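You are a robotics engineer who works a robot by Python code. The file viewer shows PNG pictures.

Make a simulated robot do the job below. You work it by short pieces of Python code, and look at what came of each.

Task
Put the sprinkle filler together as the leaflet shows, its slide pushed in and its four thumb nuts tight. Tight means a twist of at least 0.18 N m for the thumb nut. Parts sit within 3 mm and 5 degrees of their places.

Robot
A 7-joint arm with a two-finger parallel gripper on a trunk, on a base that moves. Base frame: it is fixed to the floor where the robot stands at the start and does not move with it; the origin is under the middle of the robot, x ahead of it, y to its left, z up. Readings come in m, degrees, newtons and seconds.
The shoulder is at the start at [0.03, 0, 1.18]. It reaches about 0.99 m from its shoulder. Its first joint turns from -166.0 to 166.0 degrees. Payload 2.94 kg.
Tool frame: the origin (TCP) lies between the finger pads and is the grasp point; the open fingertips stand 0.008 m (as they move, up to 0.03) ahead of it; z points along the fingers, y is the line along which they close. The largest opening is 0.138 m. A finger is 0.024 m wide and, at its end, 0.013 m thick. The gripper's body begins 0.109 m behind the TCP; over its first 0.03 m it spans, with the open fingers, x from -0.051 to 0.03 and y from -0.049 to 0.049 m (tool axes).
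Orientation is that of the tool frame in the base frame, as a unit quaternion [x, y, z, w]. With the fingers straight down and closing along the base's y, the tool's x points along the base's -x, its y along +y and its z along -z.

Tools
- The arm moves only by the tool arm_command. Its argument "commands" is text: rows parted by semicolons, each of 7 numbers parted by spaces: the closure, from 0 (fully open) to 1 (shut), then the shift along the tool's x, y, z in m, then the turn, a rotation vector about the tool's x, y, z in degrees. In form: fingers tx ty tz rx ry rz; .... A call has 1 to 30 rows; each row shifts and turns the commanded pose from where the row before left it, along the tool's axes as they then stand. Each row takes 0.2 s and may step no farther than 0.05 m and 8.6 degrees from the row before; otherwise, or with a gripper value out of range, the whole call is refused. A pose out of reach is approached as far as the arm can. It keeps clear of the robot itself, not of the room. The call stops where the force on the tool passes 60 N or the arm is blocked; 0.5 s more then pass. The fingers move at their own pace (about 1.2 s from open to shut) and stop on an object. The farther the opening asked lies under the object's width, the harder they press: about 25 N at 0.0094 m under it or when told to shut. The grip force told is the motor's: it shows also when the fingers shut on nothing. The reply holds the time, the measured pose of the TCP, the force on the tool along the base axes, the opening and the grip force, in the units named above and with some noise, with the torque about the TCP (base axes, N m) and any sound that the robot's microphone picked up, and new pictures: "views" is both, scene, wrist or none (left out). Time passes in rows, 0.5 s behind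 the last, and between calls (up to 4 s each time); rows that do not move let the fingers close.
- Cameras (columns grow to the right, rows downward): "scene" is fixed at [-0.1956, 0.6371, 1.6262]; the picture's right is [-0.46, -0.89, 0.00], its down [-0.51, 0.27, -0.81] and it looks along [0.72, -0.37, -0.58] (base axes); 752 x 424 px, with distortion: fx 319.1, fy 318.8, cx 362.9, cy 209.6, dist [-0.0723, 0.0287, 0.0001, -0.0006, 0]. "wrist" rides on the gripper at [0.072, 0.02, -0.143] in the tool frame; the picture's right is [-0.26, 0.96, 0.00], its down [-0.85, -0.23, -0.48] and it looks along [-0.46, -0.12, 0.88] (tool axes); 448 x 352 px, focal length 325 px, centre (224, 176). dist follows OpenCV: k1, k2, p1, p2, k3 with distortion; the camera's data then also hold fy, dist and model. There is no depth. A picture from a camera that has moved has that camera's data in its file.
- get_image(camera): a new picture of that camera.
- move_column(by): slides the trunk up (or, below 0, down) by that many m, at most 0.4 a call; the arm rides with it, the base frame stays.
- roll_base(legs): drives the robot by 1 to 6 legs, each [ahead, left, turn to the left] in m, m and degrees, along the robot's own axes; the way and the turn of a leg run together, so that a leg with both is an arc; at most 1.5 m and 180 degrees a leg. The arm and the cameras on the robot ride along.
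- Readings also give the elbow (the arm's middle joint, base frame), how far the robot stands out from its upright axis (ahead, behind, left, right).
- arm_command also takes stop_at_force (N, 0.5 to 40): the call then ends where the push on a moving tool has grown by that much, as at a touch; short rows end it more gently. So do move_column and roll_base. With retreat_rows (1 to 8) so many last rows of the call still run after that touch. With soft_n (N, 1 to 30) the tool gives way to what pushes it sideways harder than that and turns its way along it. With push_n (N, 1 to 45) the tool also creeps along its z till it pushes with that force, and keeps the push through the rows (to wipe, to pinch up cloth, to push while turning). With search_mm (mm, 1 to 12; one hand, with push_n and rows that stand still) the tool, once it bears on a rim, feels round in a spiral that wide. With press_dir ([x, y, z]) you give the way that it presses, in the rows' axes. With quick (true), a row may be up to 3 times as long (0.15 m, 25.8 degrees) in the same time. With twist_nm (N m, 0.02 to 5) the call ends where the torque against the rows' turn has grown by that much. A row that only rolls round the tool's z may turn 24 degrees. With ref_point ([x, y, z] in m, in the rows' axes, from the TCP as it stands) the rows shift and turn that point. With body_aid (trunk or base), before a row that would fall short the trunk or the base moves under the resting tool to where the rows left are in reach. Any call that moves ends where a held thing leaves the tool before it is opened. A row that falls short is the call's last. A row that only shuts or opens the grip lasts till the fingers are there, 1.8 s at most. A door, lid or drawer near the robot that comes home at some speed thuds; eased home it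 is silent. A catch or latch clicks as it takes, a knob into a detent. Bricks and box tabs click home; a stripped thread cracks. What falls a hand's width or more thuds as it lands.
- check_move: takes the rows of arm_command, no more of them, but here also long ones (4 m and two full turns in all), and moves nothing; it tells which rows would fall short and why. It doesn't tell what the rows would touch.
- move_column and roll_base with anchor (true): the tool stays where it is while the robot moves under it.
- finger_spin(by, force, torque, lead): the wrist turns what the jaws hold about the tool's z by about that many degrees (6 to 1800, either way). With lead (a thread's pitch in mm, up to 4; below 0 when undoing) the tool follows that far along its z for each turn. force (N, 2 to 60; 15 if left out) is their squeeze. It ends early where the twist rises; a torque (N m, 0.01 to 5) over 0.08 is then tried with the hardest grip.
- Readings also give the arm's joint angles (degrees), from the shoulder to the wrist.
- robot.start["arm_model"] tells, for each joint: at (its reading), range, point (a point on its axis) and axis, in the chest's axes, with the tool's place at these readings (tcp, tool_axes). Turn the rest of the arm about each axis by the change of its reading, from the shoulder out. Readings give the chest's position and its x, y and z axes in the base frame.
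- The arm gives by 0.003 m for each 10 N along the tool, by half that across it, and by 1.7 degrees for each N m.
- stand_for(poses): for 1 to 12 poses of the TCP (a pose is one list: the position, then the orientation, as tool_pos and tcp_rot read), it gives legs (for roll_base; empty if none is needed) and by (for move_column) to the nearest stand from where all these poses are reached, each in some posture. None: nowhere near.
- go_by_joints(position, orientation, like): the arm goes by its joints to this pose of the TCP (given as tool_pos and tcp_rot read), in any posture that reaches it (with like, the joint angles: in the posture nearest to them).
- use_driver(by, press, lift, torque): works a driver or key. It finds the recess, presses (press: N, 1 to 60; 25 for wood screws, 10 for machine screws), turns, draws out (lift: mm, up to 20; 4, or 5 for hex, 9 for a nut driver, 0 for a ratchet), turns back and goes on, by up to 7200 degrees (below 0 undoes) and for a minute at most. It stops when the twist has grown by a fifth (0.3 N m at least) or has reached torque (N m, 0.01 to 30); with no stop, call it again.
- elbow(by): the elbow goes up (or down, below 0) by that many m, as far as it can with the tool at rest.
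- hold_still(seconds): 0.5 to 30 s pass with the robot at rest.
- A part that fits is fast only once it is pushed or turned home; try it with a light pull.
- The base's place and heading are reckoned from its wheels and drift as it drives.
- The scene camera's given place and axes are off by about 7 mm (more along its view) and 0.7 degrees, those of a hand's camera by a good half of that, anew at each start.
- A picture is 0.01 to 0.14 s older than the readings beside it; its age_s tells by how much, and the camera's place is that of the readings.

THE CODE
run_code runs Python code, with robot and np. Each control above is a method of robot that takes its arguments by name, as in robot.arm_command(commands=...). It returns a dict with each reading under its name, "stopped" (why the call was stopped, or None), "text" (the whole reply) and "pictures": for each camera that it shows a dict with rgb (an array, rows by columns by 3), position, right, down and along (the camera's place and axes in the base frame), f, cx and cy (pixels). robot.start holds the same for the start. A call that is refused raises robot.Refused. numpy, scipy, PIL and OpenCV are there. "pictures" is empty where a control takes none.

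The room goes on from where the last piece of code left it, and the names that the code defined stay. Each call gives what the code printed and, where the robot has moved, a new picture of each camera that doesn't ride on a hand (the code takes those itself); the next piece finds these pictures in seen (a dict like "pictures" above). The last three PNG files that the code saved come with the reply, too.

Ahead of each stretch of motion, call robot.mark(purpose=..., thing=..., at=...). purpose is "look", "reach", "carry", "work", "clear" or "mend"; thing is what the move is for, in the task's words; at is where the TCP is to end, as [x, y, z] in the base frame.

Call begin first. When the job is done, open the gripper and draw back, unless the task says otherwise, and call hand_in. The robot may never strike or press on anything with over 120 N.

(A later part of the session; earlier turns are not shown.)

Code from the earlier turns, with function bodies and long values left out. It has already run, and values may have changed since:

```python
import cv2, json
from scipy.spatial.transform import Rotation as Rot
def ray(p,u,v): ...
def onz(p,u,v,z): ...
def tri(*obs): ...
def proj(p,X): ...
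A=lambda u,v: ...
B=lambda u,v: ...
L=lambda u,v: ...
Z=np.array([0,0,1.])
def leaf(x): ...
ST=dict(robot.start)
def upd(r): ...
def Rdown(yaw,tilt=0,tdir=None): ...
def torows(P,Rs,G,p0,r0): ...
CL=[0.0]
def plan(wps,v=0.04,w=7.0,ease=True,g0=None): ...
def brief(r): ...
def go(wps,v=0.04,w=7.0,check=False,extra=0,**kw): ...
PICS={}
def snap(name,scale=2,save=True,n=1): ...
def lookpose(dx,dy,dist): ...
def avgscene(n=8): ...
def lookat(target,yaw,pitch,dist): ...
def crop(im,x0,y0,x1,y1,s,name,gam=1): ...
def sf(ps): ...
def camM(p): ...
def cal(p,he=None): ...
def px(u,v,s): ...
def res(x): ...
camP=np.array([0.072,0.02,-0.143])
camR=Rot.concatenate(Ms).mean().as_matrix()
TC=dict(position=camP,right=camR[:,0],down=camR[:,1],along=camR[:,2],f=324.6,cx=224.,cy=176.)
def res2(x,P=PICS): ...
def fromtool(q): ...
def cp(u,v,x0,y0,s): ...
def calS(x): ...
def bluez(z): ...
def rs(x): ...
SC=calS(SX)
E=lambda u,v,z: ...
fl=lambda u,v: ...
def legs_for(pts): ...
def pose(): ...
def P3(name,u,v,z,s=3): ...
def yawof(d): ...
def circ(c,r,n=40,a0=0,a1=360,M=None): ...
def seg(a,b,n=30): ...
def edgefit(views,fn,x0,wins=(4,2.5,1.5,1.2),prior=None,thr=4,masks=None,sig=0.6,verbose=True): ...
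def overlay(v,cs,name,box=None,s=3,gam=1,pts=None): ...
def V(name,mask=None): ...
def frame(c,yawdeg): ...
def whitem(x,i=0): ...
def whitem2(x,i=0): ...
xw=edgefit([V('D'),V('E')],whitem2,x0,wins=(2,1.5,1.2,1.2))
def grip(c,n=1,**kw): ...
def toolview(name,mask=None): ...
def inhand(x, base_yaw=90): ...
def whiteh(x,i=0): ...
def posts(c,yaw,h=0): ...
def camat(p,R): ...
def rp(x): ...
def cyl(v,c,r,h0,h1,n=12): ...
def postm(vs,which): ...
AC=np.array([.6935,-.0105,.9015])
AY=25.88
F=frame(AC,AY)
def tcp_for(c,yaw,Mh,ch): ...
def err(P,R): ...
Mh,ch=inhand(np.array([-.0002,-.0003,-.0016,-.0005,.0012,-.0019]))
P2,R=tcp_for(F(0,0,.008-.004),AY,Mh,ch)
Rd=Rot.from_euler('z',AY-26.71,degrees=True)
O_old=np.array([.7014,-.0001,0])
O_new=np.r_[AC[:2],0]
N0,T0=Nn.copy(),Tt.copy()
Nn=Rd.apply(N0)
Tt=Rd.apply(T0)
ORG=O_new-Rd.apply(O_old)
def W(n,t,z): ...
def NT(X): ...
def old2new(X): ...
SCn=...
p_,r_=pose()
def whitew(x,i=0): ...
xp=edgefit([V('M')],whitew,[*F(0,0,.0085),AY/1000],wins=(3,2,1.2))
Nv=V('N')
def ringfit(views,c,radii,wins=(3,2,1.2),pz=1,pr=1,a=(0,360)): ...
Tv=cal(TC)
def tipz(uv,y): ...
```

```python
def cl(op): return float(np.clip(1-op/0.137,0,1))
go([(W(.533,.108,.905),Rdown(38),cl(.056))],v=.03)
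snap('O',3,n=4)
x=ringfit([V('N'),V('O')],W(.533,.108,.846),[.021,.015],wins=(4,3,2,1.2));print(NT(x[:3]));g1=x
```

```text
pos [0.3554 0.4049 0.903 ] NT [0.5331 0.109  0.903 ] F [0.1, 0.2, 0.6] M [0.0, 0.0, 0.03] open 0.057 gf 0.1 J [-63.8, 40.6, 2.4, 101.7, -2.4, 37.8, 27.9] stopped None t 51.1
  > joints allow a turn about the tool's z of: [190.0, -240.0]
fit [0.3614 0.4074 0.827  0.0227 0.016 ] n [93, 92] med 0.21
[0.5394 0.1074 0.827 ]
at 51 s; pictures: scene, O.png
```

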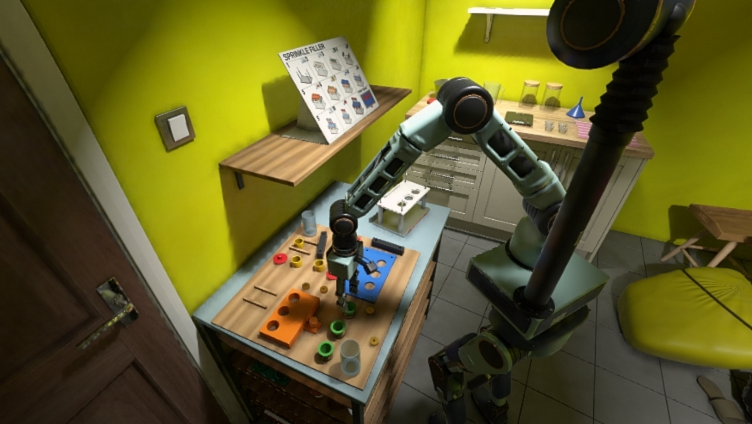

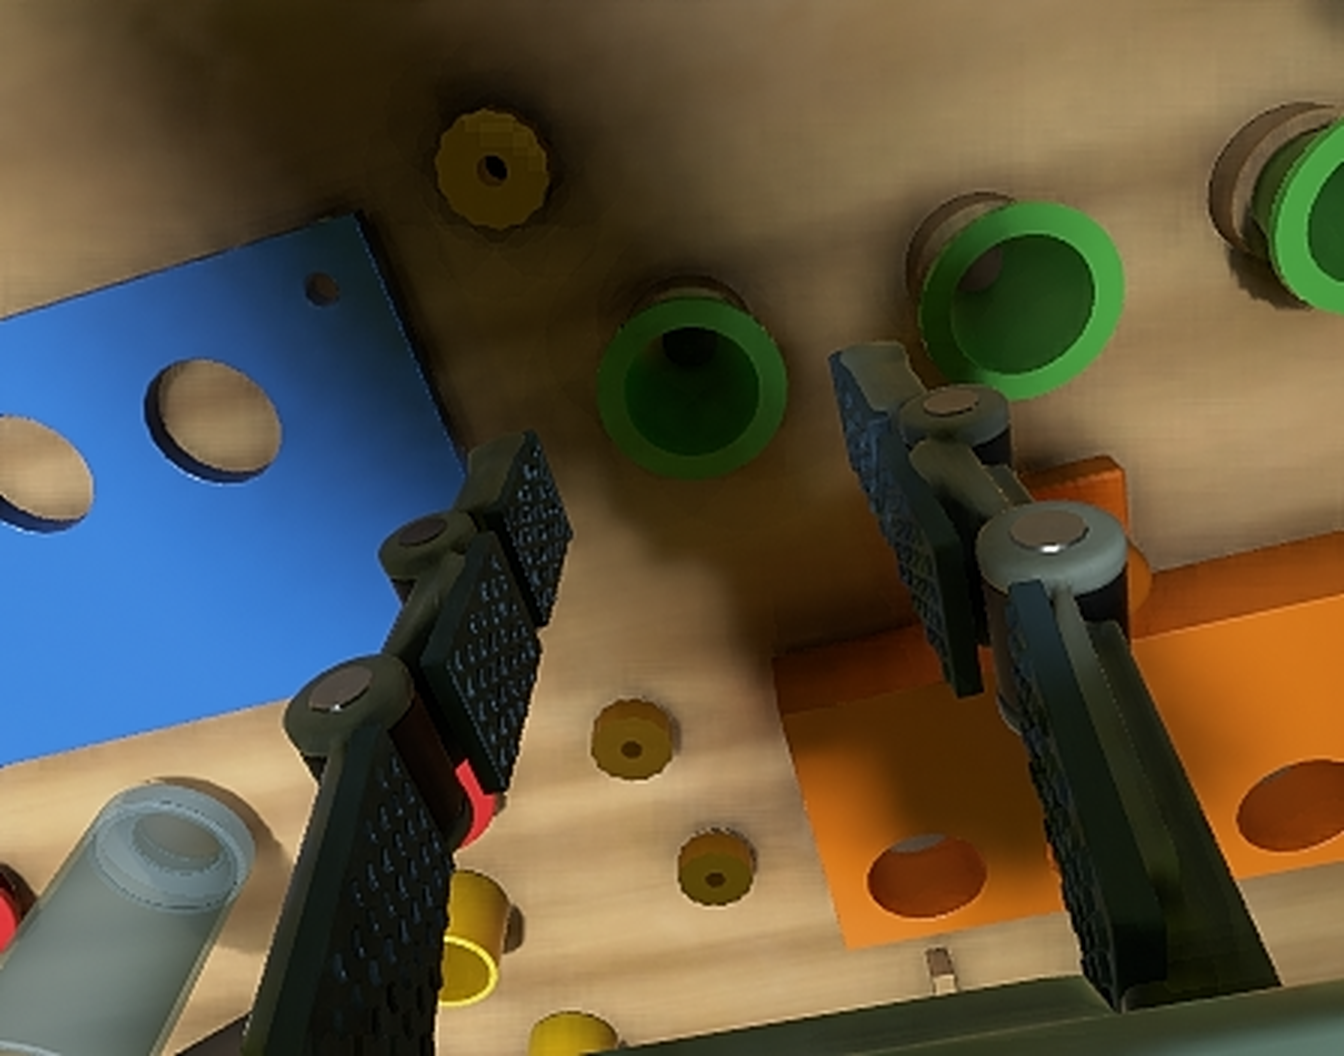

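```python
q=snap('O2',save=False,n=4);print(q['position']-PICS['O']['position'],q['age_s'],PICS['O']['age_s'],np.abs(q['rgb'].astype(int)-PICS['O']['rgb']).mean())
for nm in'NO':
    print(nm,PICS[nm]['position'],PICS[nm]['tcp'],fromtool(PICS[nm])['position'],np.degrees(Rot.from_matrix(camM(PICS[nm])@camM(fromtool(PICS[nm])).T).as_rotvec()))
    for a in{'N':[(733,343),(993,284)],'O':[(692,387),(1021,299)]}[nm]:
        x=ringfit([V(nm)],P3(nm,*a,.847),[.0208,.0148],pz=1e-6,wins=(4,3,2,1.2));print(NT(x[:3]))
for n,a,b in[('blue FL',(432,256),(321,289)),('nut3',(581,164),(492,168)),('nut2',(659,655),(631,749)),('nut1',(724,775),(714,879)),('slide',(786,622),(782,712)),('slide',(835,835),(846,949)),('g2',(993,284),(1021,299))]:
    X,e=tri((V('N'),*px(*a,3)),(V('O'),*px(*b,3)));print(n,NT(X),e)
print(NT(P3('N',432,256,.811)),NT(P3('O',321,289,.811)),NT(P3('N',26,642,.811)))
```

```text
[0. 0. 0.] 0.027 0.027 1.7765214928300865
N [0.2857 0.3595 1.1083] [0.3525 0.3913 0.9635] [0.2847 0.3605 1.1067] [-0.0961  0.0839 -0.0265]
fit [0.3562 0.4039 0.847  0.0209 0.0147] n [95] med 0.09
[0.5332 0.1077 0.847 ]
fit [0.3113 0.4598 0.847  0.0208 0.0147] n [85] med 0.14
[0.5303 0.1793 0.847 ]
O [0.2866 0.3765 1.0462] [0.3572 0.4057 0.9019] [0.2884 0.3773 1.045 ] [-0.0405 -0.0146  0.1362]
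fit [0.3544 0.4039 0.847  0.0207 0.0146] n [93] med 0.1
[0.5317 0.1087 0.847 ]
fit [0.3101 0.4591 0.847  0.0206 0.0147] n [87] med 0.1
[0.529  0.1795 0.847 ]
blue FL [0.5001 0.0212 0.8023] [0.0004, 0.0004]
nut3 [0.4816 0.0745 0.8137] [0.0005, 0.0005]
nut2 [0.6604 0.0598 0.8055] [0.0001, 0.0001]
nut1 [0.7235 0.0735 0.8065] [0.0002, 0.0002]
slide [0.6484 0.1098 0.8154] [0.0005, 0.0005]
slide [0.747  0.1136 0.8242] [0.0002, 0.0002]
g2 [0.5436 0.192  0.8014] [0.0005, 0.0005]
[0.4989 0.0237 0.811 ] [0.4982 0.0248 0.811 ] [ 0.6048 -0.169   0.811 ]
at 51 s; pictures: none, as the robot has not moved
```

```python
for i in range(4):
    r=upd(robot.hold_still(seconds=.5));q=snap('t',save=False);p_,r_=pose()
    sh=cv2.phaseCorrelate(PICS['O']['rgb'][:150].mean(2),q['rgb'][:150].mean(2))[0]
    print(r['tool_pos'],p_,np.degrees((Rot.from_quat(r['tcp_rot'])*Rdown(38).inv()).as_rotvec()),np.degrees((r_*Rdown(38).inv()).as_rotvec()),np.round(sh,2),r['chest position'],r['joint angles'],r['clock'])
print(W(.533,.108,.905))
```

```text
[0.3572, 0.4055, 0.902] [0.3554 0.4049 0.9032] [ 0.071   0.1456 -0.0795] [-0.0174  0.0759  0.057 ] [0.02 0.03] [0.1062, -0.044, 1.1801] [-63.7, 40.5, 2.4, 101.8, -2.4, 37.7, 27.8] 51.6
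[0.3571, 0.4055, 0.9021] [0.3553 0.4048 0.9032] [ 0.071   0.1456 -0.0795] [-0.0222  0.0807  0.0586] [0.08 0.09] [0.1062, -0.044, 1.1801] [-63.7, 40.5, 2.4, 101.8, -2.4, 37.7, 27.8] 52.1
[0.3571, 0.4055, 0.9021] [0.3553 0.4048 0.9032] [ 0.071   0.1456 -0.0795] [-0.0247  0.0807  0.0574] [0.07 0.09] [0.1062, -0.044, 1.1801] [-63.7, 40.5, 2.4, 101.8, -2.4, 37.7, 27.8] 52.6
[0.3571, 0.4055, 0.9021] [0.3553 0.4048 0.9032] [ 0.071   0.1456 -0.0795] [-0.0222  0.0807  0.0612] [0.05 0.1 ] [0.1062, -0.044, 1.1801] [-63.7, 40.5, 2.4, 101.8, -2.4, 37.7, 27.8] 53.1
[0.3559 0.4041 0.905 ]
at 53 s; pictures: scene
```

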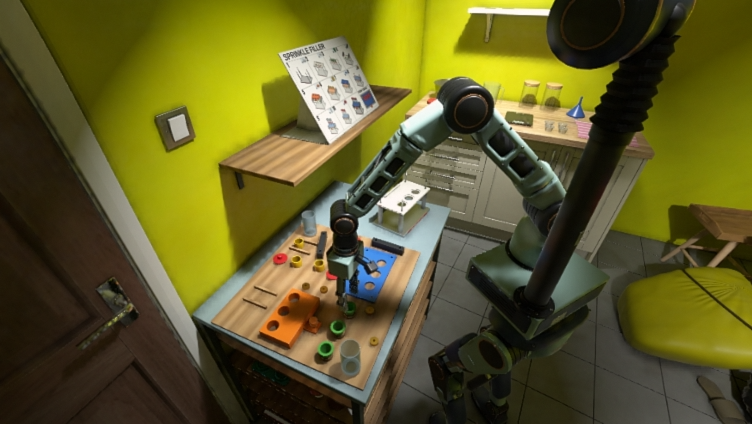

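```python
campose=pose
def meas():
    p1,r1=campose();p2,r2=np.array(ST['tool_pos']),Rot.from_quat(ST['tcp_rot'])
    return (p1+p2)/2,Rot.concatenate([r1,r2]).mean()
EST=[np.array([.3559,.4049,.9034]),meas()[1]]
def pose(): return EST[0].copy(),EST[1]
def fuse(P,R,k=.35):
    p_,r_=meas();dr=(r_*R.inv()).as_rotvec();print('   innov mm',np.round((p_-P)*1000,1),'deg',np.round(np.degrees(dr),2))
    EST[0]=P+k*(p_-P);EST[1]=Rot.from_rotvec(k*dr)*R
def go(wps,v=0.04,w=7.0,check=False,extra=0,k=.35,**kw):
    rows,g=plan(wps,v,w);p0,r0=pose()
    rows+=['%.4f 0 0 0 0 0 0'%g]*extra
    if check:
        print(len(rows),robot.check_move(commands=';'.join(rows[:30]))['text']);return
    for i in range(0,len(rows),30):
        r=upd(robot.arm_command(commands=';'.join(rows[i:i+30]),**kw))
        if r['stopped']:break
    P=np.array(wps[-1][0],float);R=[q[1] for q in wps if q[1] is not None][-1]
    if r['stopped'] or 'short' in r['text']:
        pm,rm=meas();a=np.array(wps[-2][0]) if len(wps)>1 else p0;d=(P-a)/(np.linalg.norm(P-a)+1e-9);Pl=a+d*((pm-a)@d)
        if np.linalg.norm(pm-Pl)<.003 and (rm*R.inv()).magnitude()<.02: fuse(Pl,R,k)
        else: EST[0],EST[1]=pm,rm
    else: fuse(P,R,k)
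    CL[0]=g;brief(r);return r
def brief(r):
    p_,r_=pose();print('pos',p_,'NT',NT(p_),'F',r['ft_force'],'M',r['wrist_torque'],'open',r['opening'],'gf',r['gripper_force'],'J',np.round(r['joint angles']).astype(int),'t',r['clock'])
    for l in r['text'].split('\n'):
        if not any(l.startswith(k) for k in ('clock','tool_pos','tcp_rot','ft_force','wrist_torque','opening','gripper_force','joint angles','elbow','trunk travel','robot x','stands out','chest','joints allow')): print('  >',l)
_snap=snap
def snap(name,scale=3,save=True,n=4):
    q=_snap(name,scale,save,n);p_,r_=pose();M=r_.as_matrix()@camR
    q['raw']={k:q[k] for k in('position','right','down','along')}
    q['position']=p_+r_.apply(camP);q['right'],q['down'],q['along']=M.T;return q
def tipd(op): return 0.008+0.095*(np.sqrt(1-(0.625-(0.069-op/2)/0.1)**2)-0.7806)
print([round(tipd(o),4) for o in(.138,.124,.1,.068,.057,.041,.02)],tipz((531,433),-.0285),tipz((572,535),-.0285))
snap('O',save=False)
GZ=.847
g1=ringfit([V('O')],W(.532,.108,GZ),[.0208,.0147],pz=1e-6)[:3];g2=ringfit([V('O')],W(.529,.1795,GZ),[.0208,.0147],pz=1e-6)[:3];print(NT(g1),NT(g2))
Pg=g1+Z*(tipd(.041)-.007)
robot.mark(purpose='reach',thing='green spout',at=Pg.tolist())
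go([(Pg,Rdown(38),None)],v=.02)
snap('P',save=True)
grip(cl(.030))
snap('Q');
```

```text
[np.float64(0.008), np.float64(0.0129), np.float64(0.0194), np.float64(0.0252), np.float64(0.0265), np.float64(0.0279), np.float64(0.0288)] [ 0.0131 -0.0285  0.0246] [-0.011  -0.0285  0.0274]
fit [0.355  0.4042 0.847  0.0207 0.0146] n [94] med 0.11
fit [0.3108 0.4594 0.847  0.0205 0.0147] n [87] med 0.13
[0.5324 0.1086 0.847 ] [0.5297 0.1794 0.847 ]
   innov mm [-1.2  0.1  0.4] deg [-0.    0.12 -0.01]
pos [0.3546 0.4042 0.868 ] NT [0.532  0.1089 0.868 ] F [-0.3, 0.5, -0.4] M [0.03, -0.04, -0.02] open 0.057 gf 0.0 J [-64  45   2 102  -3  34  28] t 54.0
pos [0.3546 0.4042 0.868 ] NT [0.532  0.1089 0.868 ] F [0.4, 0.8, 0.3] M [0.01, -0.01, 0.01] open 0.0416 gf 25.3 J [-64  45   2 102  -3  34  28] t 54.7
  > mean force: [-0.04, 0.01, -0.08]
at 55 s; pictures: scene, P.png, Q.png
```

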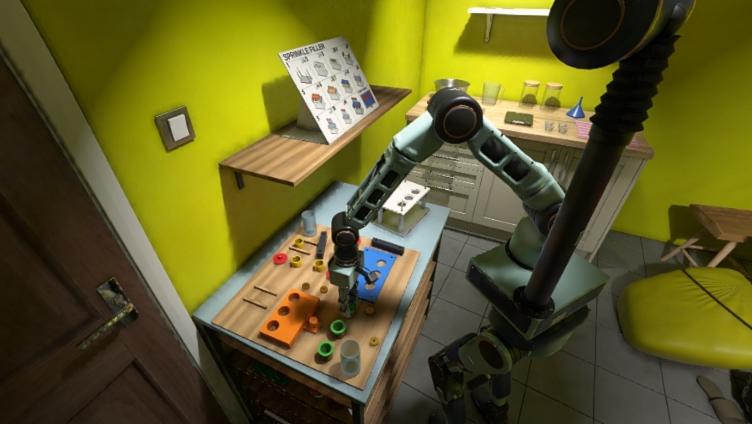

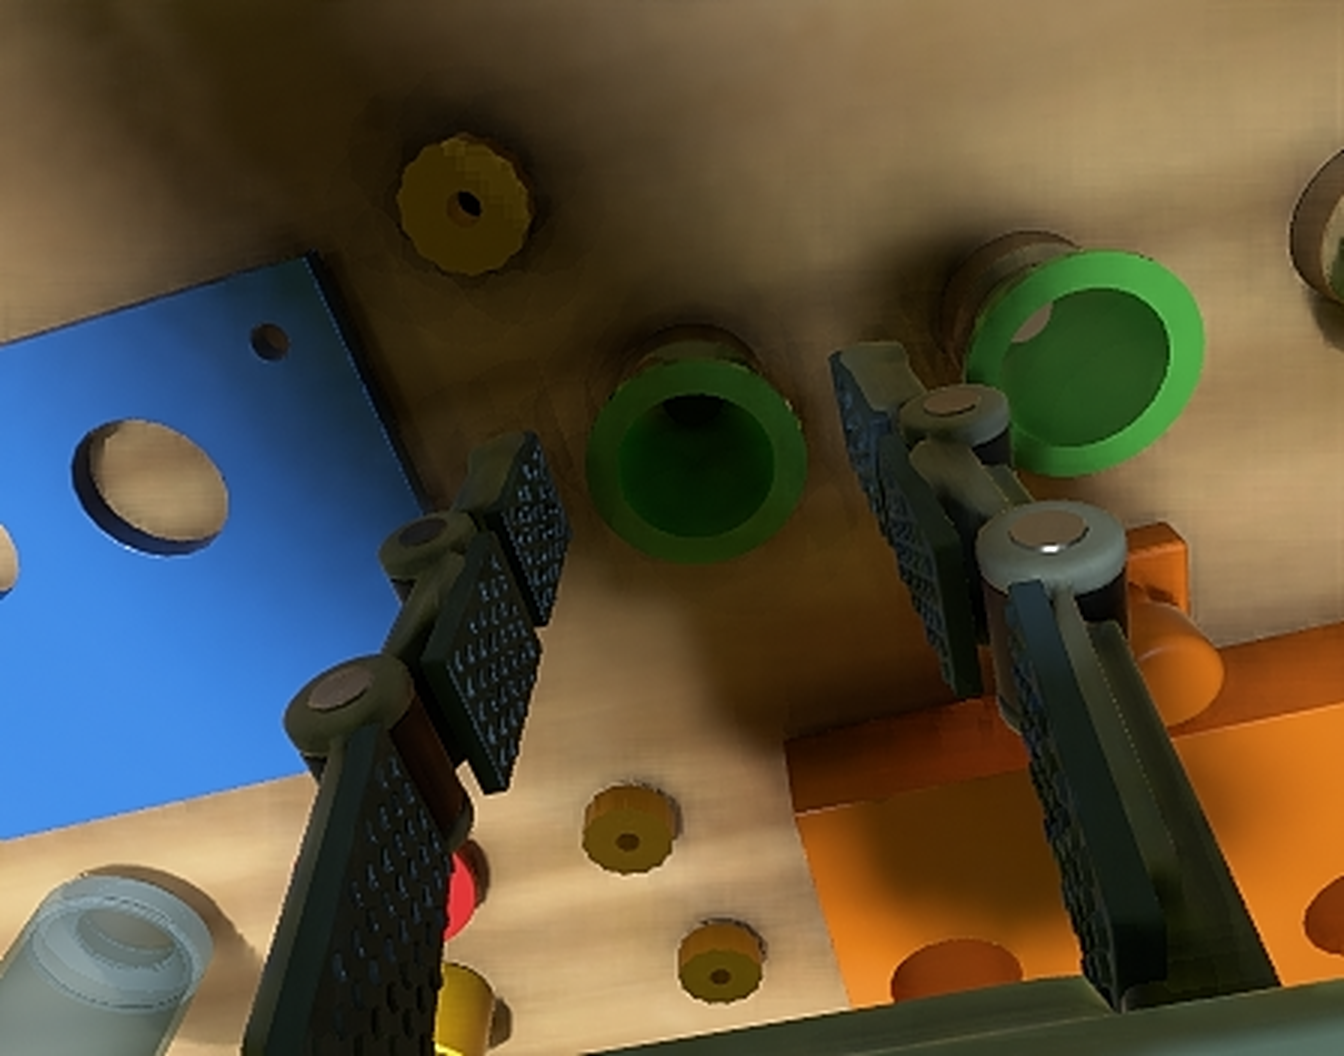

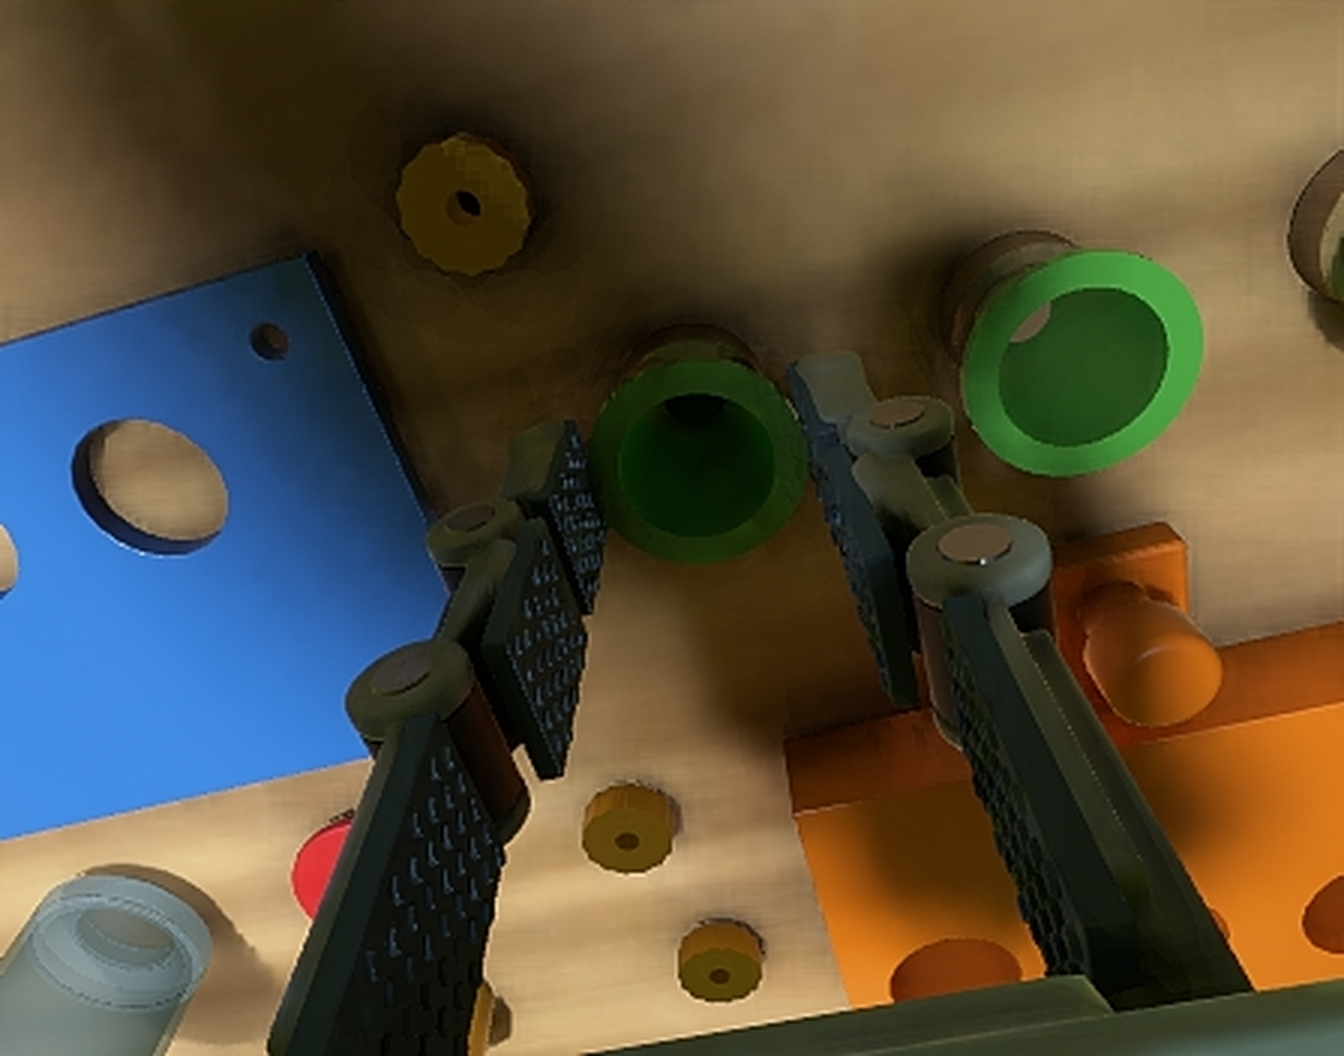

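```python
AC=np.array([.6936,-.0103,.9015]);AY=25.9;F=frame(AC,AY);WZ=.911
def AB(X): return Rot.from_euler('z',-AY,degrees=True).apply(np.array(X)-AC)+[0,0,AC[2]]
def FZ(a,b,z): return F(a,b,z-AC[2])
def handring(name,c0,radii,wins=(4,3,2,1.2),tilt=True,show=None,a=(0,360),mask=None,box=(170,90,300,220),dz=None):
    v=toolview(name,mask);dz=dz or [0]*len(radii)
    def fn(x,i):
        M=Rot.from_rotvec([x[3],x[4],0]).as_matrix();return [circ(x[:3]+M[:,2]*d,r,48,*a,M=M) for r,d in zip(radii,dz)]
    x=edgefit([v],fn,[*c0,0,0],wins=wins,prior=[1,1,1]+[.05 if tilt else 1e-6]*2,verbose=False);print('in hand mm',x[:3]*1000,'tilt',np.degrees(x[3:]))
    if show:overlay(v,fn(x,0),show,box=box,s=7,gam=.6)
    return x
handring('Q',[0,0,.021],[.0208,.0147])
robot.mark(purpose='carry',thing='green spout',at=FZ(-.024,-.055,WZ+.029).tolist())
p_,r_=pose()
go([(p_+Z*.05,r_,None),(W(.53,.04,1.0),r_,None),(FZ(-.03,.13,1.045),Rdown(40),None),(FZ(-.024,-.03,1.035),Rdown(42),None),(FZ(-.024,-.055,.99),Rdown(42),None)])
snap('R');xs=handring('R',[0,0,.021],[.0208,.0147])
```

```text
in hand mm [-0.4929 -0.2485 21.7626] tilt [0.1524 0.4686]
   innov mm [-0.1 -0.3 -0.8] deg [ 0.   -0.34 -0.13]
pos [ 0.696  -0.0703  0.9897] NT [ 0.5235 -0.4757  0.9897] F [0.5, -1.0, 0.4] M [0.02, -0.04, 0.0] open 0.0416 gf 24.7 J [ -3  40  -6  86   5  54 -48] t 59.0
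in hand mm [-0.8692 -0.2749 22.6647] tilt [ 0.0754 -0.1922]
at 59 s; pictures: scene, R.png
```

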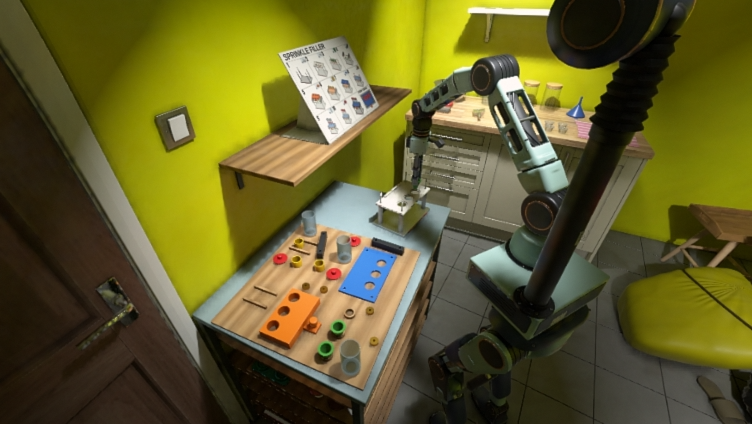

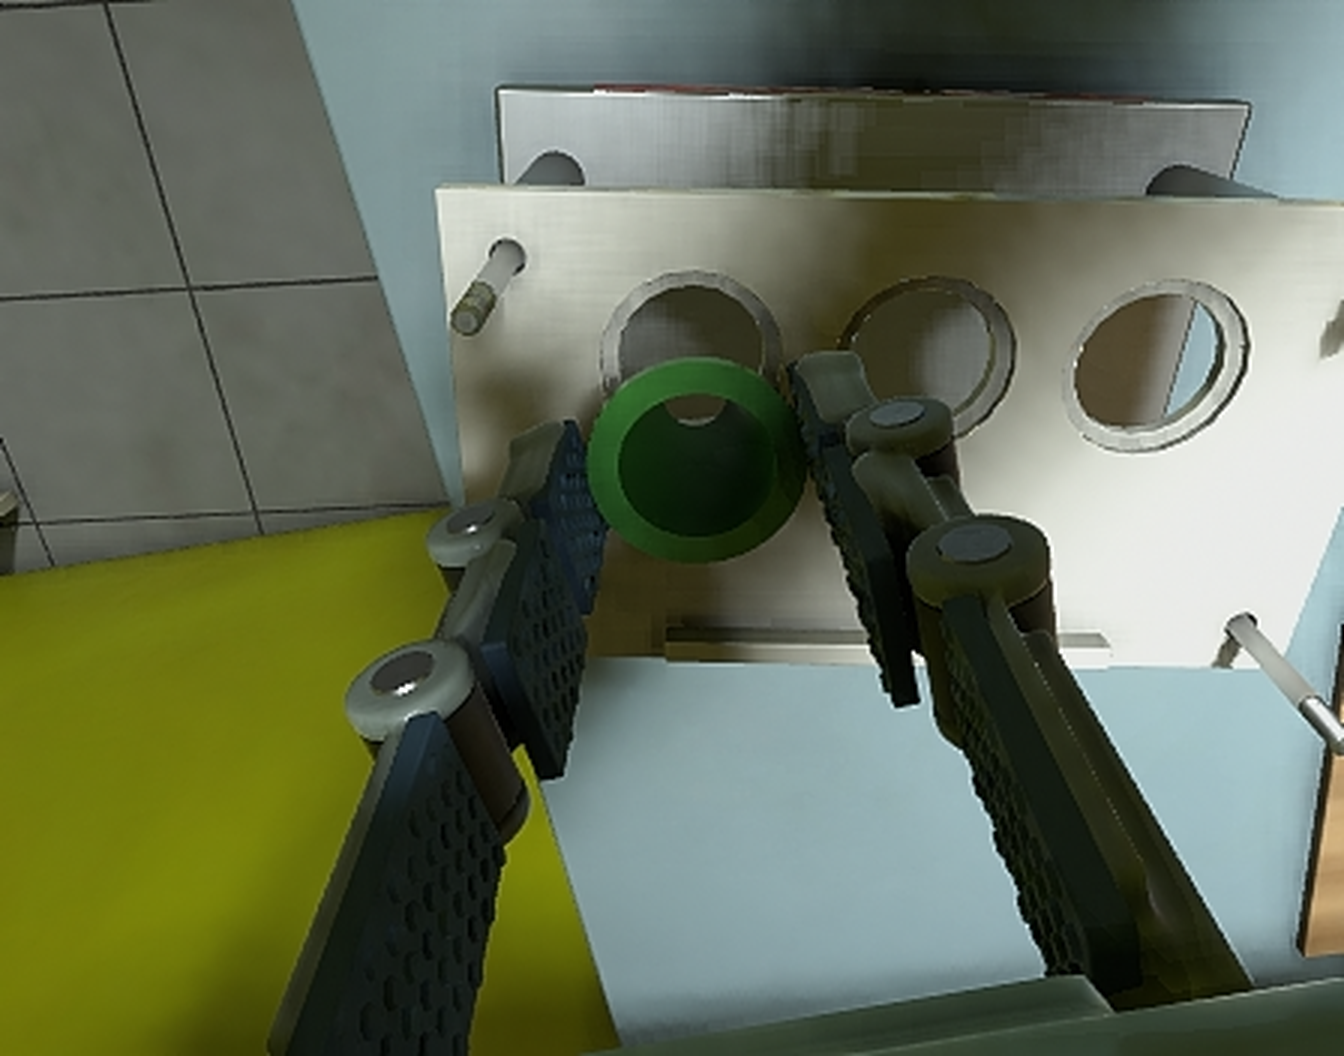

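```python
def polymask(polys):
    m=np.zeros((352,448),np.uint8)
    for poly in polys:cv2.fillPoly(m,[np.round(np.array(poly)/3).astype(np.int32)],1)
    return m.astype(bool)
MG=polymask([[(260,1056),(335,680),(420,510),(510,410),(580,410),(620,365),(700,345),(790,345),(870,340),(965,410),(1065,540),(1065,640),(1260,990),(1344,980),(1344,1056)]])
def plate_seen(name,mask,show=None):
    v=V(name,mask);x=edgefit([v],whitew,[*FZ(0,0,WZ),AY/1000],wins=(3,2,1.2),prior=[1,1,.001,1],verbose=False);print('plate seen: AB',AB(x[:3]),'yaw',x[3]*1000)
    if show:overlay(v,whitew(x),show)
    return x
x=plate_seen('R',MG)
H=frame(x[:3],x[3]*1000)(-.0241,-.0548);H=(H+FZ(-.0241,-.0548,WZ))/2
Rp=Rdown(42);off=Rp.apply([-.0006,-.0003,0])
go([(np.r_[H[:2],WZ+.040]-off,Rp,None)],v=.02)
go([(np.r_[H[:2],WZ+.025]-off,Rp,None)],v=.005,stop_at_force=3)
snap('S');
```

```text
plate seen: AB [-0.0006 -0.0004  0.9118] yaw 25.95771671682787
   innov mm [-0.1  0.5 -0.6] deg [ 0.01 -0.31 -0.09]
pos [ 0.695  -0.0704  0.9508] NT [ 0.5227 -0.4751  0.9508] F [-0.1, 0.3, 0.5] M [-0.01, 0.03, 0.0] open 0.0416 gf 24.9 J [ -3  43  -5  88   5  50 -48] t 60.0
   innov mm [ 0.3 -0.4  0. ] deg [ 0.18 -0.02  0.13]
pos [ 0.6951 -0.0707  0.9433] NT [ 0.5226 -0.4754  0.9433] F [0.4, 0.4, 0.2] M [0.0, -0.03, 0.0] open 0.0416 gf 24.9 J [ -2  44  -5  87   5  49 -48] t 61.3
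  > stopped in row 4: the force on the tool changed by as much as was asked; the commanded pose now lies on the row's line, as far along as the tool got
at 61 s; pictures: scene, S.png
```

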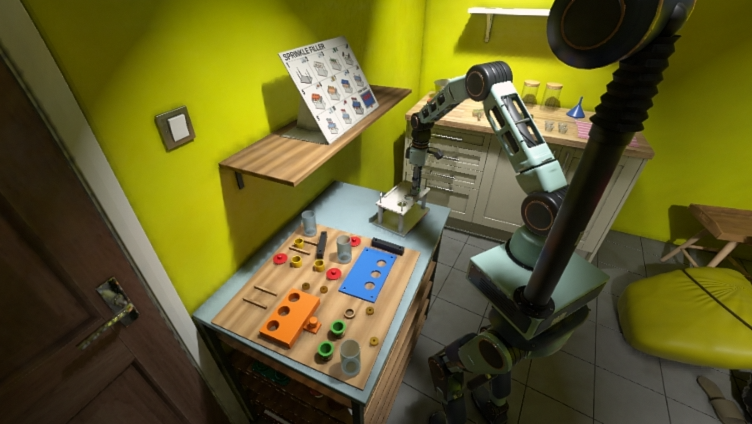

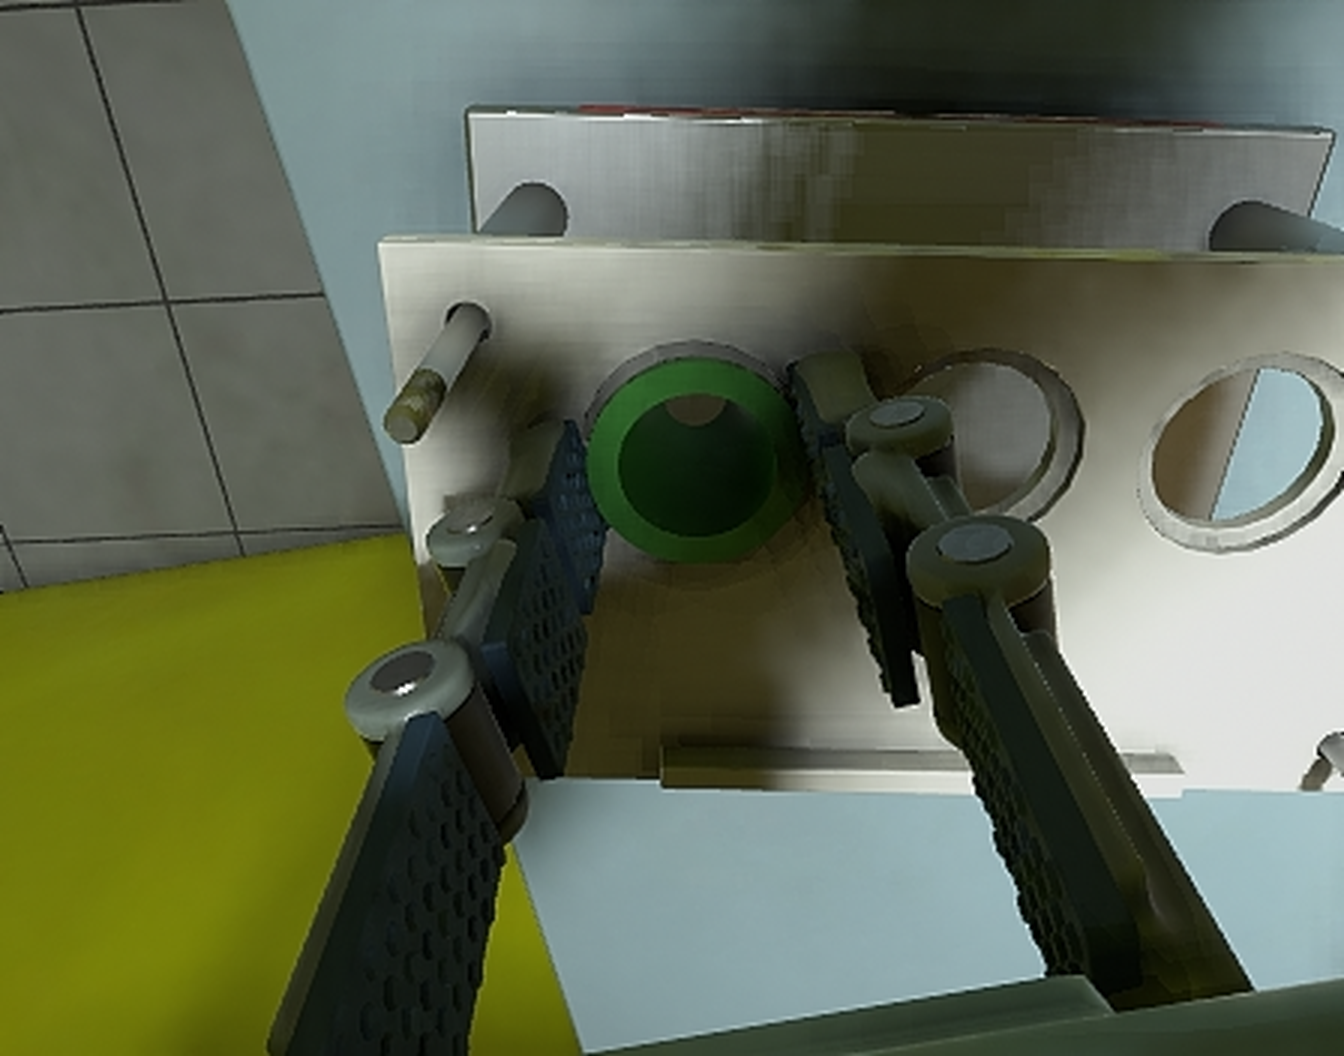

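```python
def tipd(op): return 0.008+0.104*(np.sqrt(1-(0.625-(0.069-op/2)/0.1)**2)-0.7806)
p_,r_=pose()
robot.mark(purpose='clear',thing='green spout',at=(p_+Z*.07).tolist())
grip(cl(.055))
go([(p_+Z*.07,r_,None)],v=.035)
snap('T')
x=ringfit([V('T')],FZ(-.024,-.055,WZ),[.0208,.0147],pr=1e-6);print(AB(x[:3]))
```

```text
pos [ 0.6951 -0.0707  0.9433] NT [ 0.5226 -0.4754  0.9433] F [0.2, 0.2, -0.2] M [0.01, -0.01, -0.01] open 0.0556 gf 0.0 J [ -2  44  -5  88   5  49 -48] t 61.8
  > mean force: [0.01, 0.21, 0.11]
   innov mm [ 0.4 -1.  -0.2] deg [ 0.05 -0.13  0.07]
pos [ 0.6953 -0.071   1.0133] NT [ 0.5225 -0.4758  1.0133] F [-0.1, 0.4, 0.1] M [0.03, 0.02, 0.01] open 0.0556 gf 0.0 J [ -2  38  -5  85   4  57 -48] t 62.7
fit [ 0.6944 -0.0714  0.9159  0.0208  0.0147] n [93] med 0.29
[-0.026  -0.0553  0.9159]
at 63 s; pictures: scene, T.png
```

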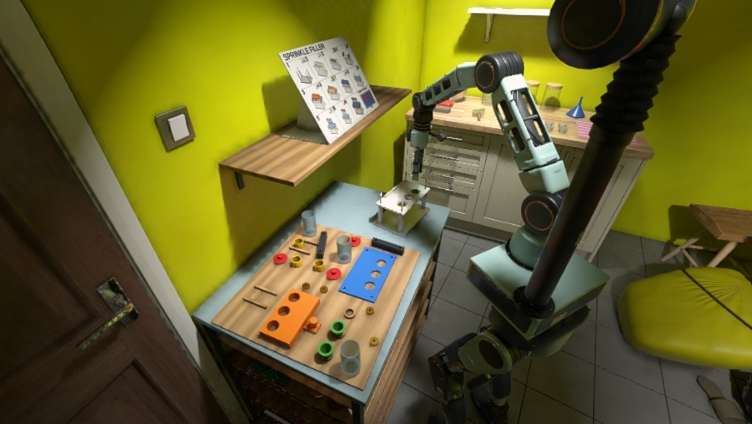

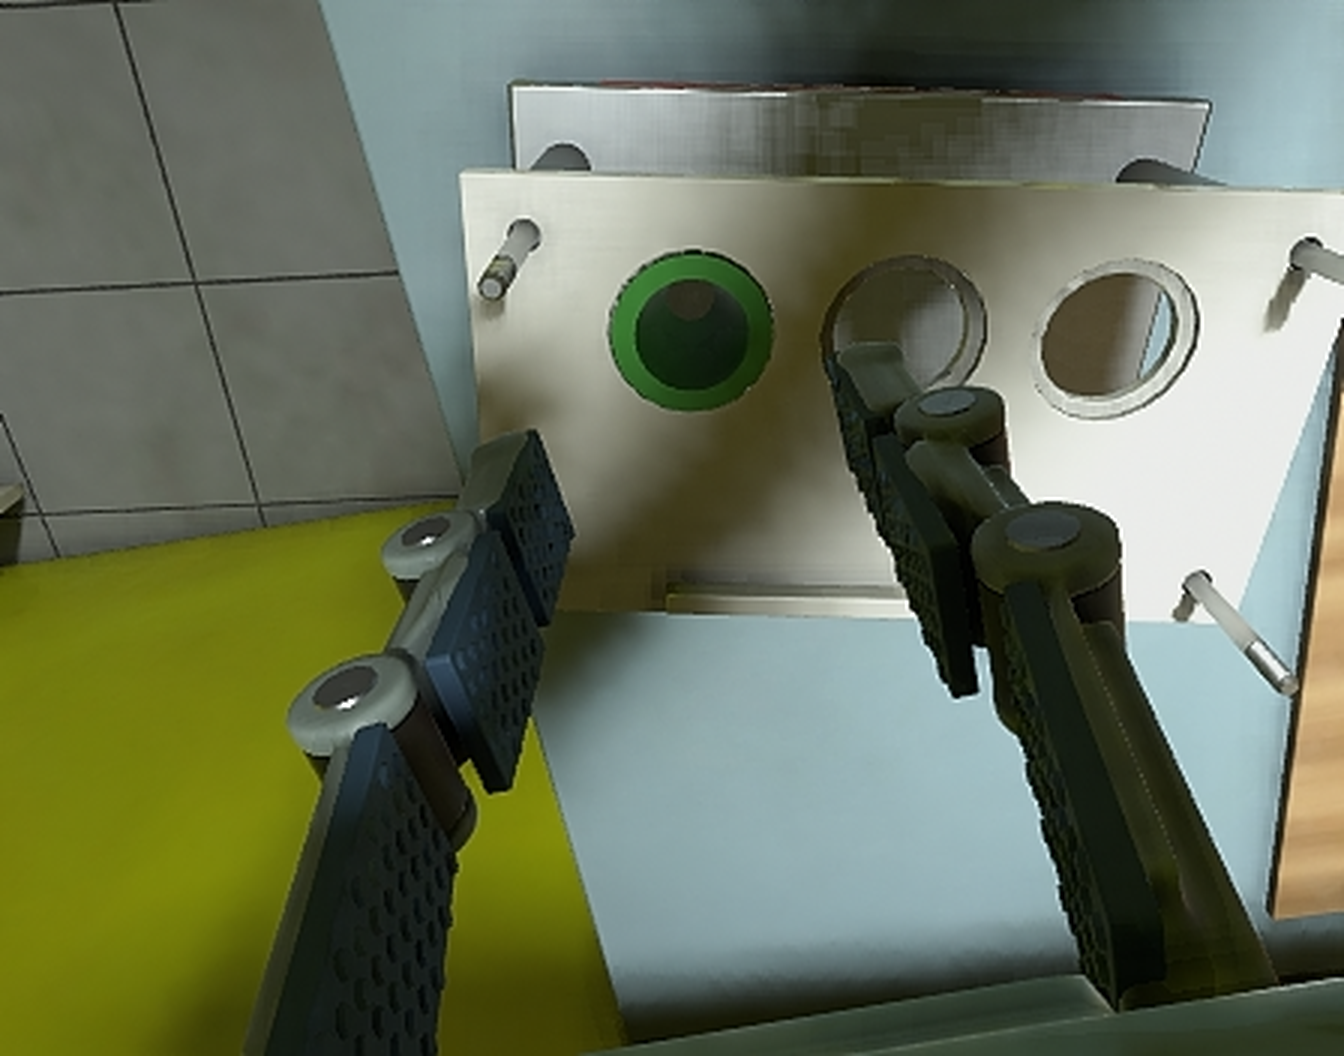

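```python
MH=polymask([[(240,1056),(280,700),(375,530),(465,440),(535,420),(580,535),(500,800),(440,1056)],[(825,345),(910,335),(1010,400),(1125,520),(1135,650),(1285,990),(1344,980),(1344,1056),(560,1056),(1090,970),(940,690),(850,490)]])
x=plate_seen('T',MH)
y=ringfit([V('T')],FZ(-.024,-.055,WZ),[.0147],pr=1e-6);print(AB(y[:3]))
Fx=frame(x[:3],x[3]*1000);c=Fx(-.0241,-.0548)
overlay(V('T'),[circ(c,.0208),circ(c,.0147)],'a.png',box=(190,70,275,150),s=12,gam=.7)
```

```text
plate seen: AB [-0.0007 -0.0002  0.9109] yaw 25.863201866825246
fit [ 0.6958 -0.0705  0.9117  0.0147] n [48] med 0.09
[-0.0244 -0.0551  0.9117]
at 63 s; pictures: a.png
```

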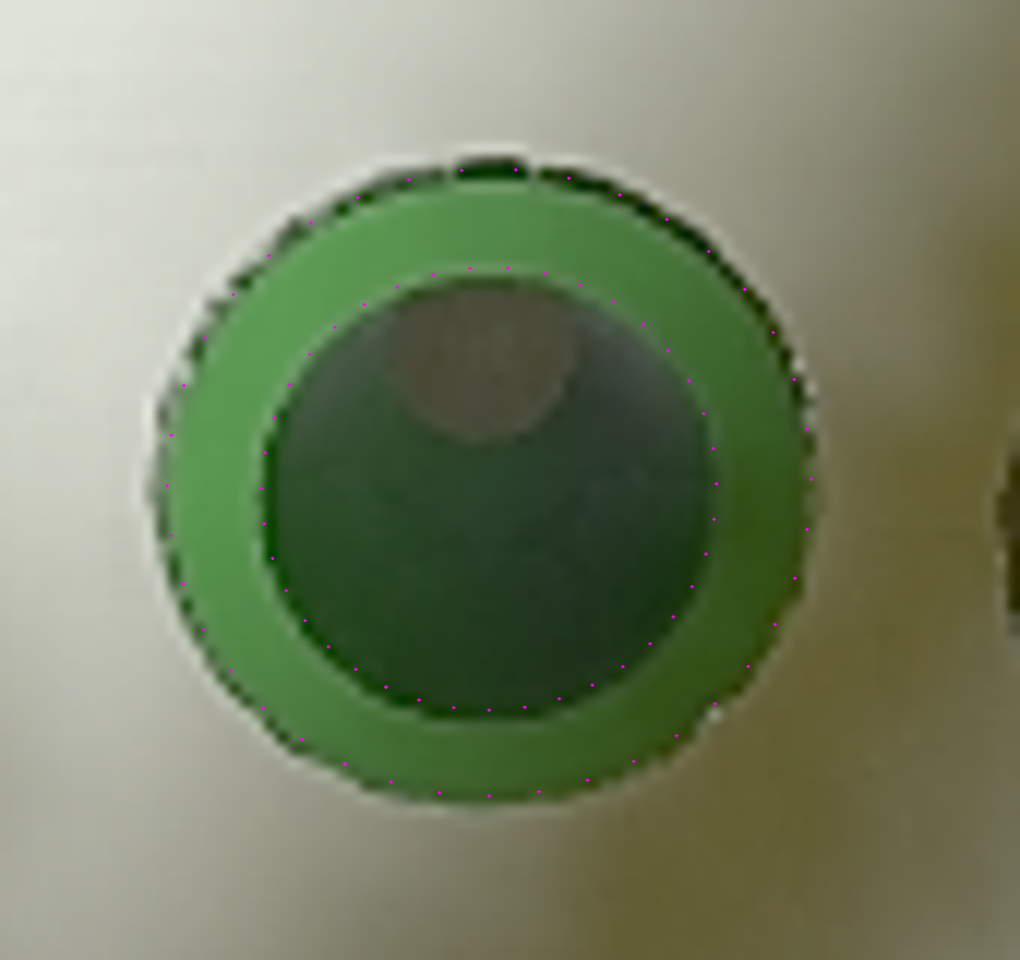

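```python
AC=np.array([.6933,-.0106,.9015]);F=frame(AC,AY)
def pick_spout(g,name):
    Pg=g+Z*(tipd(.041)-.007);R=Rdown(38)
    robot.mark(purpose='reach',thing='green spout',at=Pg.tolist())
    go([(FZ(-.04,.13,1.02),None,None),(np.r_[(g-Tt*.05)[:2],.96],R,None),(Pg+Z*.04,R,cl(.056)),(Pg,R,None)])
    snap(name+'a',save=False)
    x=ringfit([V(name+'a',MH)],g,[.0208,.0147],pr=1e-6);d=x[:3]-g;print('off',d*1000)
    assert np.linalg.norm(d[:2])<.004 and abs(d[2])<.004
    grip(cl(.030))
def carry_spout(b,yaw,name):
    robot.mark(purpose='carry',thing='green spout',at=FZ(-.024,b,WZ+.031).tolist())
    p_,r_=pose();R=Rdown(yaw)
    go([(p_+Z*.05,r_,None),(p_-Tt*.08+Z*.13,r_,None),(FZ(-.03,.15,1.045),R,None),(FZ(-.024,b+.02,1.035),R,None),(FZ(-.024,b,.99),R,None)])
    snap(name);xs=handring(name,[0,0,.022],[.0208,.0147]);x=plate_seen(name,MG);return xs,x
pick_spout(g2,'U');xs,x=carry_spout(0,30,'U')
```

```text
innov mm [-1.4  0.3  0.2] deg [ 0.15  0.21 -0.02]
pos [0.3103 0.4595 0.8699] NT [0.5294 0.1797 0.8699] F [0.3, -0.4, -0.6] M [-0.01, -0.02, 0.06] open 0.0556 gf 0.0 J [-71  48   2  94  -2  38  35] t 67.2
fit [0.3111 0.4603 0.8452 0.0208 0.0147] n [80] med 0.12
off [ 0.3092  0.836  -1.8281]
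pos [0.3103 0.4595 0.8699] NT [0.5294 0.1797 0.8699] F [-0.8, 0.4, 1.7] M [0.01, -0.01, 0.02] open 0.0423 gf 24.1 J [-71  48   2  94  -2  38  35] t 67.9
  > mean force: [-0.1, -0.08, -0.05]
   innov mm [0.5 0.2 0.6] deg [-0.19 -0.02  0.08]
pos [ 0.6719 -0.021   0.9902] NT [ 0.5335 -0.4217  0.9902] F [-0.3, 0.3, -0.9] M [0.01, -0.01, 0.02] open 0.0423 gf 25.1 J [-10  36  -8  92   6  52 -32] t 72.3
in hand mm [-0.72   -0.0903 24.6076] tilt [0.6911 0.2773]
plate seen: AB [ 0.0005 -0.0006  0.9112] yaw 25.7686320765949
at 72 s; pictures: scene, U.png
```

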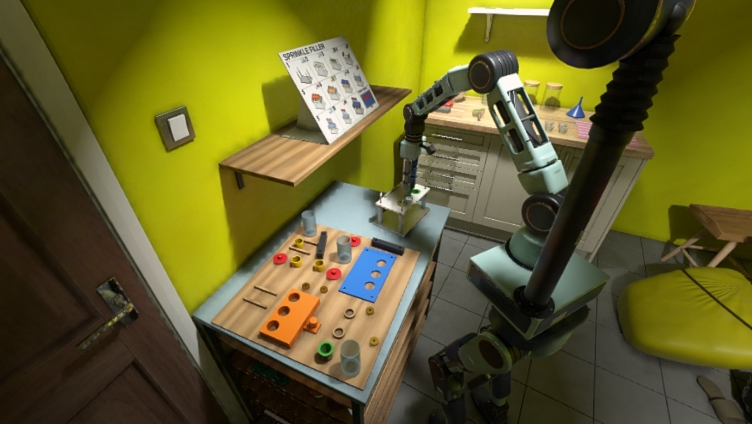

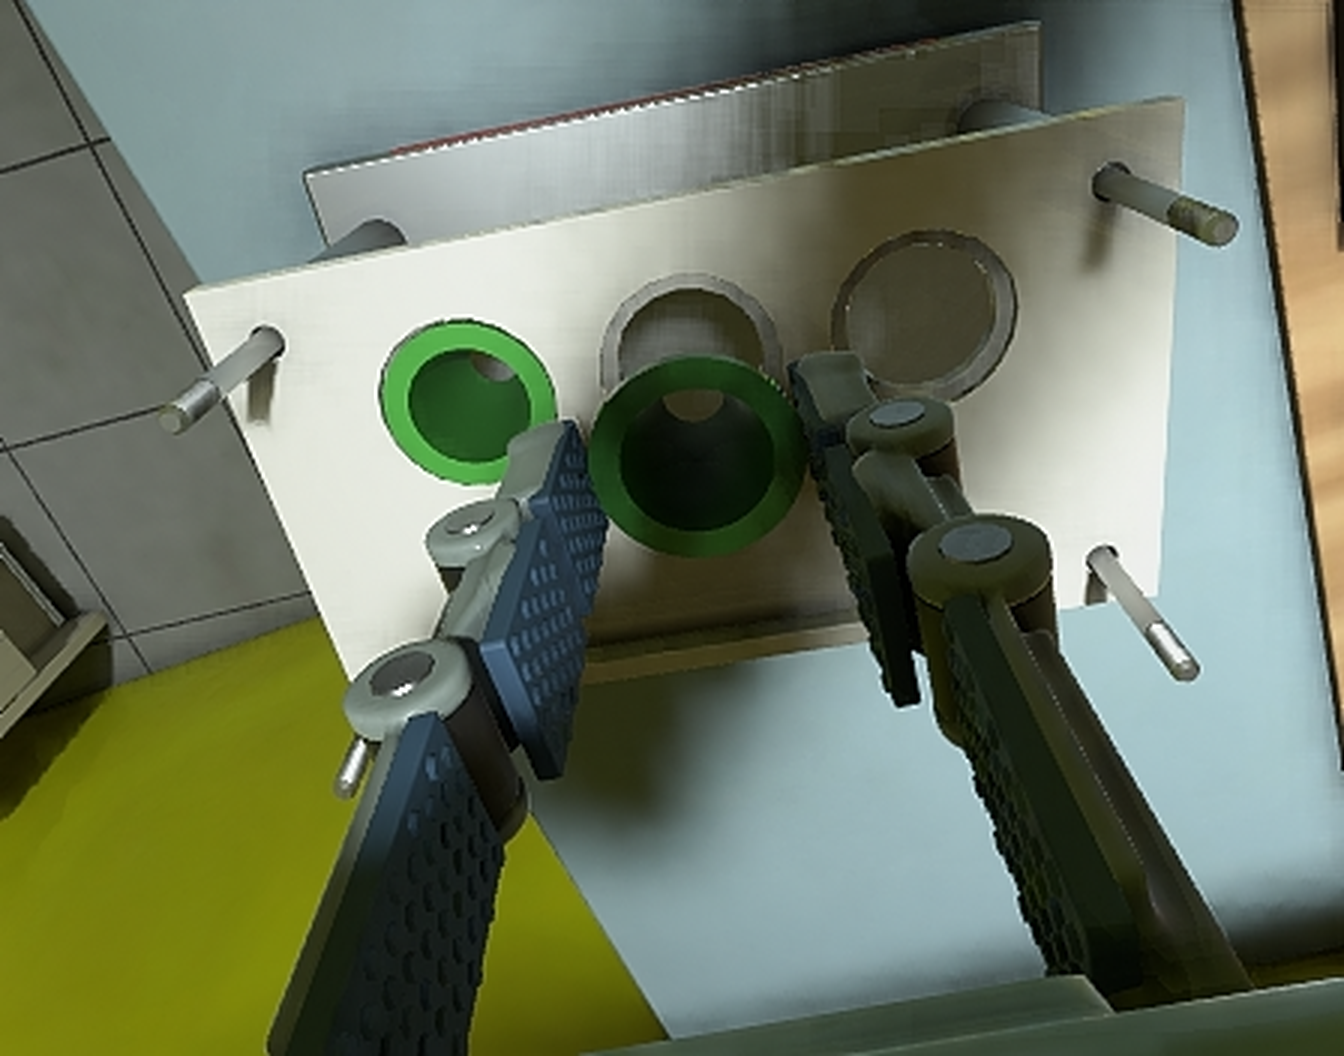

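```python
def drop_spout(b,yaw,xs,x,name):
    H=frame(x[:3],x[3]*1000)(-.0241,b);H=.7*H+.3*FZ(-.0241,b,WZ);R=Rdown(yaw);off=R.apply([xs[0],xs[1],0])
    go([(np.r_[H[:2],WZ+.042]-off,R,None),(np.r_[H[:2],WZ+.0325]-off,R,None)],v=.016)
    p_,r_=pose()
    robot.mark(purpose='clear',thing='green spout',at=(p_+Z*.07).tolist())
    grip(cl(.055))
    go([(p_+Z*.07,r_,None)],v=.035)
    snap(name);y=ringfit([V(name)],FZ(-.024,b,WZ),[.0147],pr=1e-6);print('spout at',AB(y[:3]))
drop_spout(0,30,xs,x,'V')
```

```text
innov mm [0.  1.8 0.1] deg [-0.2  -0.09  0.09]
pos [ 0.6714 -0.021   0.9435] NT [ 0.5332 -0.4214  0.9435] F [0.1, 0.3, 0.4] M [-0.02, -0.04, 0.04] open 0.0423 gf 24.8 J [ -9  41  -7  93   6  46 -32] t 73.4
pos [ 0.6714 -0.021   0.9435] NT [ 0.5332 -0.4214  0.9435] F [0.3, -0.4, 0.5] M [0.02, -0.02, -0.02] open 0.0561 gf 0.1 J [ -9  41  -7  94   6  46 -32] t 74.0
  > mean force: [-0.27, -0.05, 0.25]
   innov mm [-0.8  0.5  0.4] deg [-0.12 -0.08  0.01]
pos [ 0.6711 -0.0208  1.0137] NT [ 0.533  -0.421   1.0137] F [-0.7, 0.6, 0.3] M [0.01, 0.02, 0.0] open 0.0561 gf 0.0 J [-11  34  -9  91   6  55 -32] t 74.9
fit [ 0.6726 -0.0206  0.9131  0.0147] n [48] med 0.09
spout at [-0.023   0.      0.9131]
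at 75 s; pictures: scene, V.png
```

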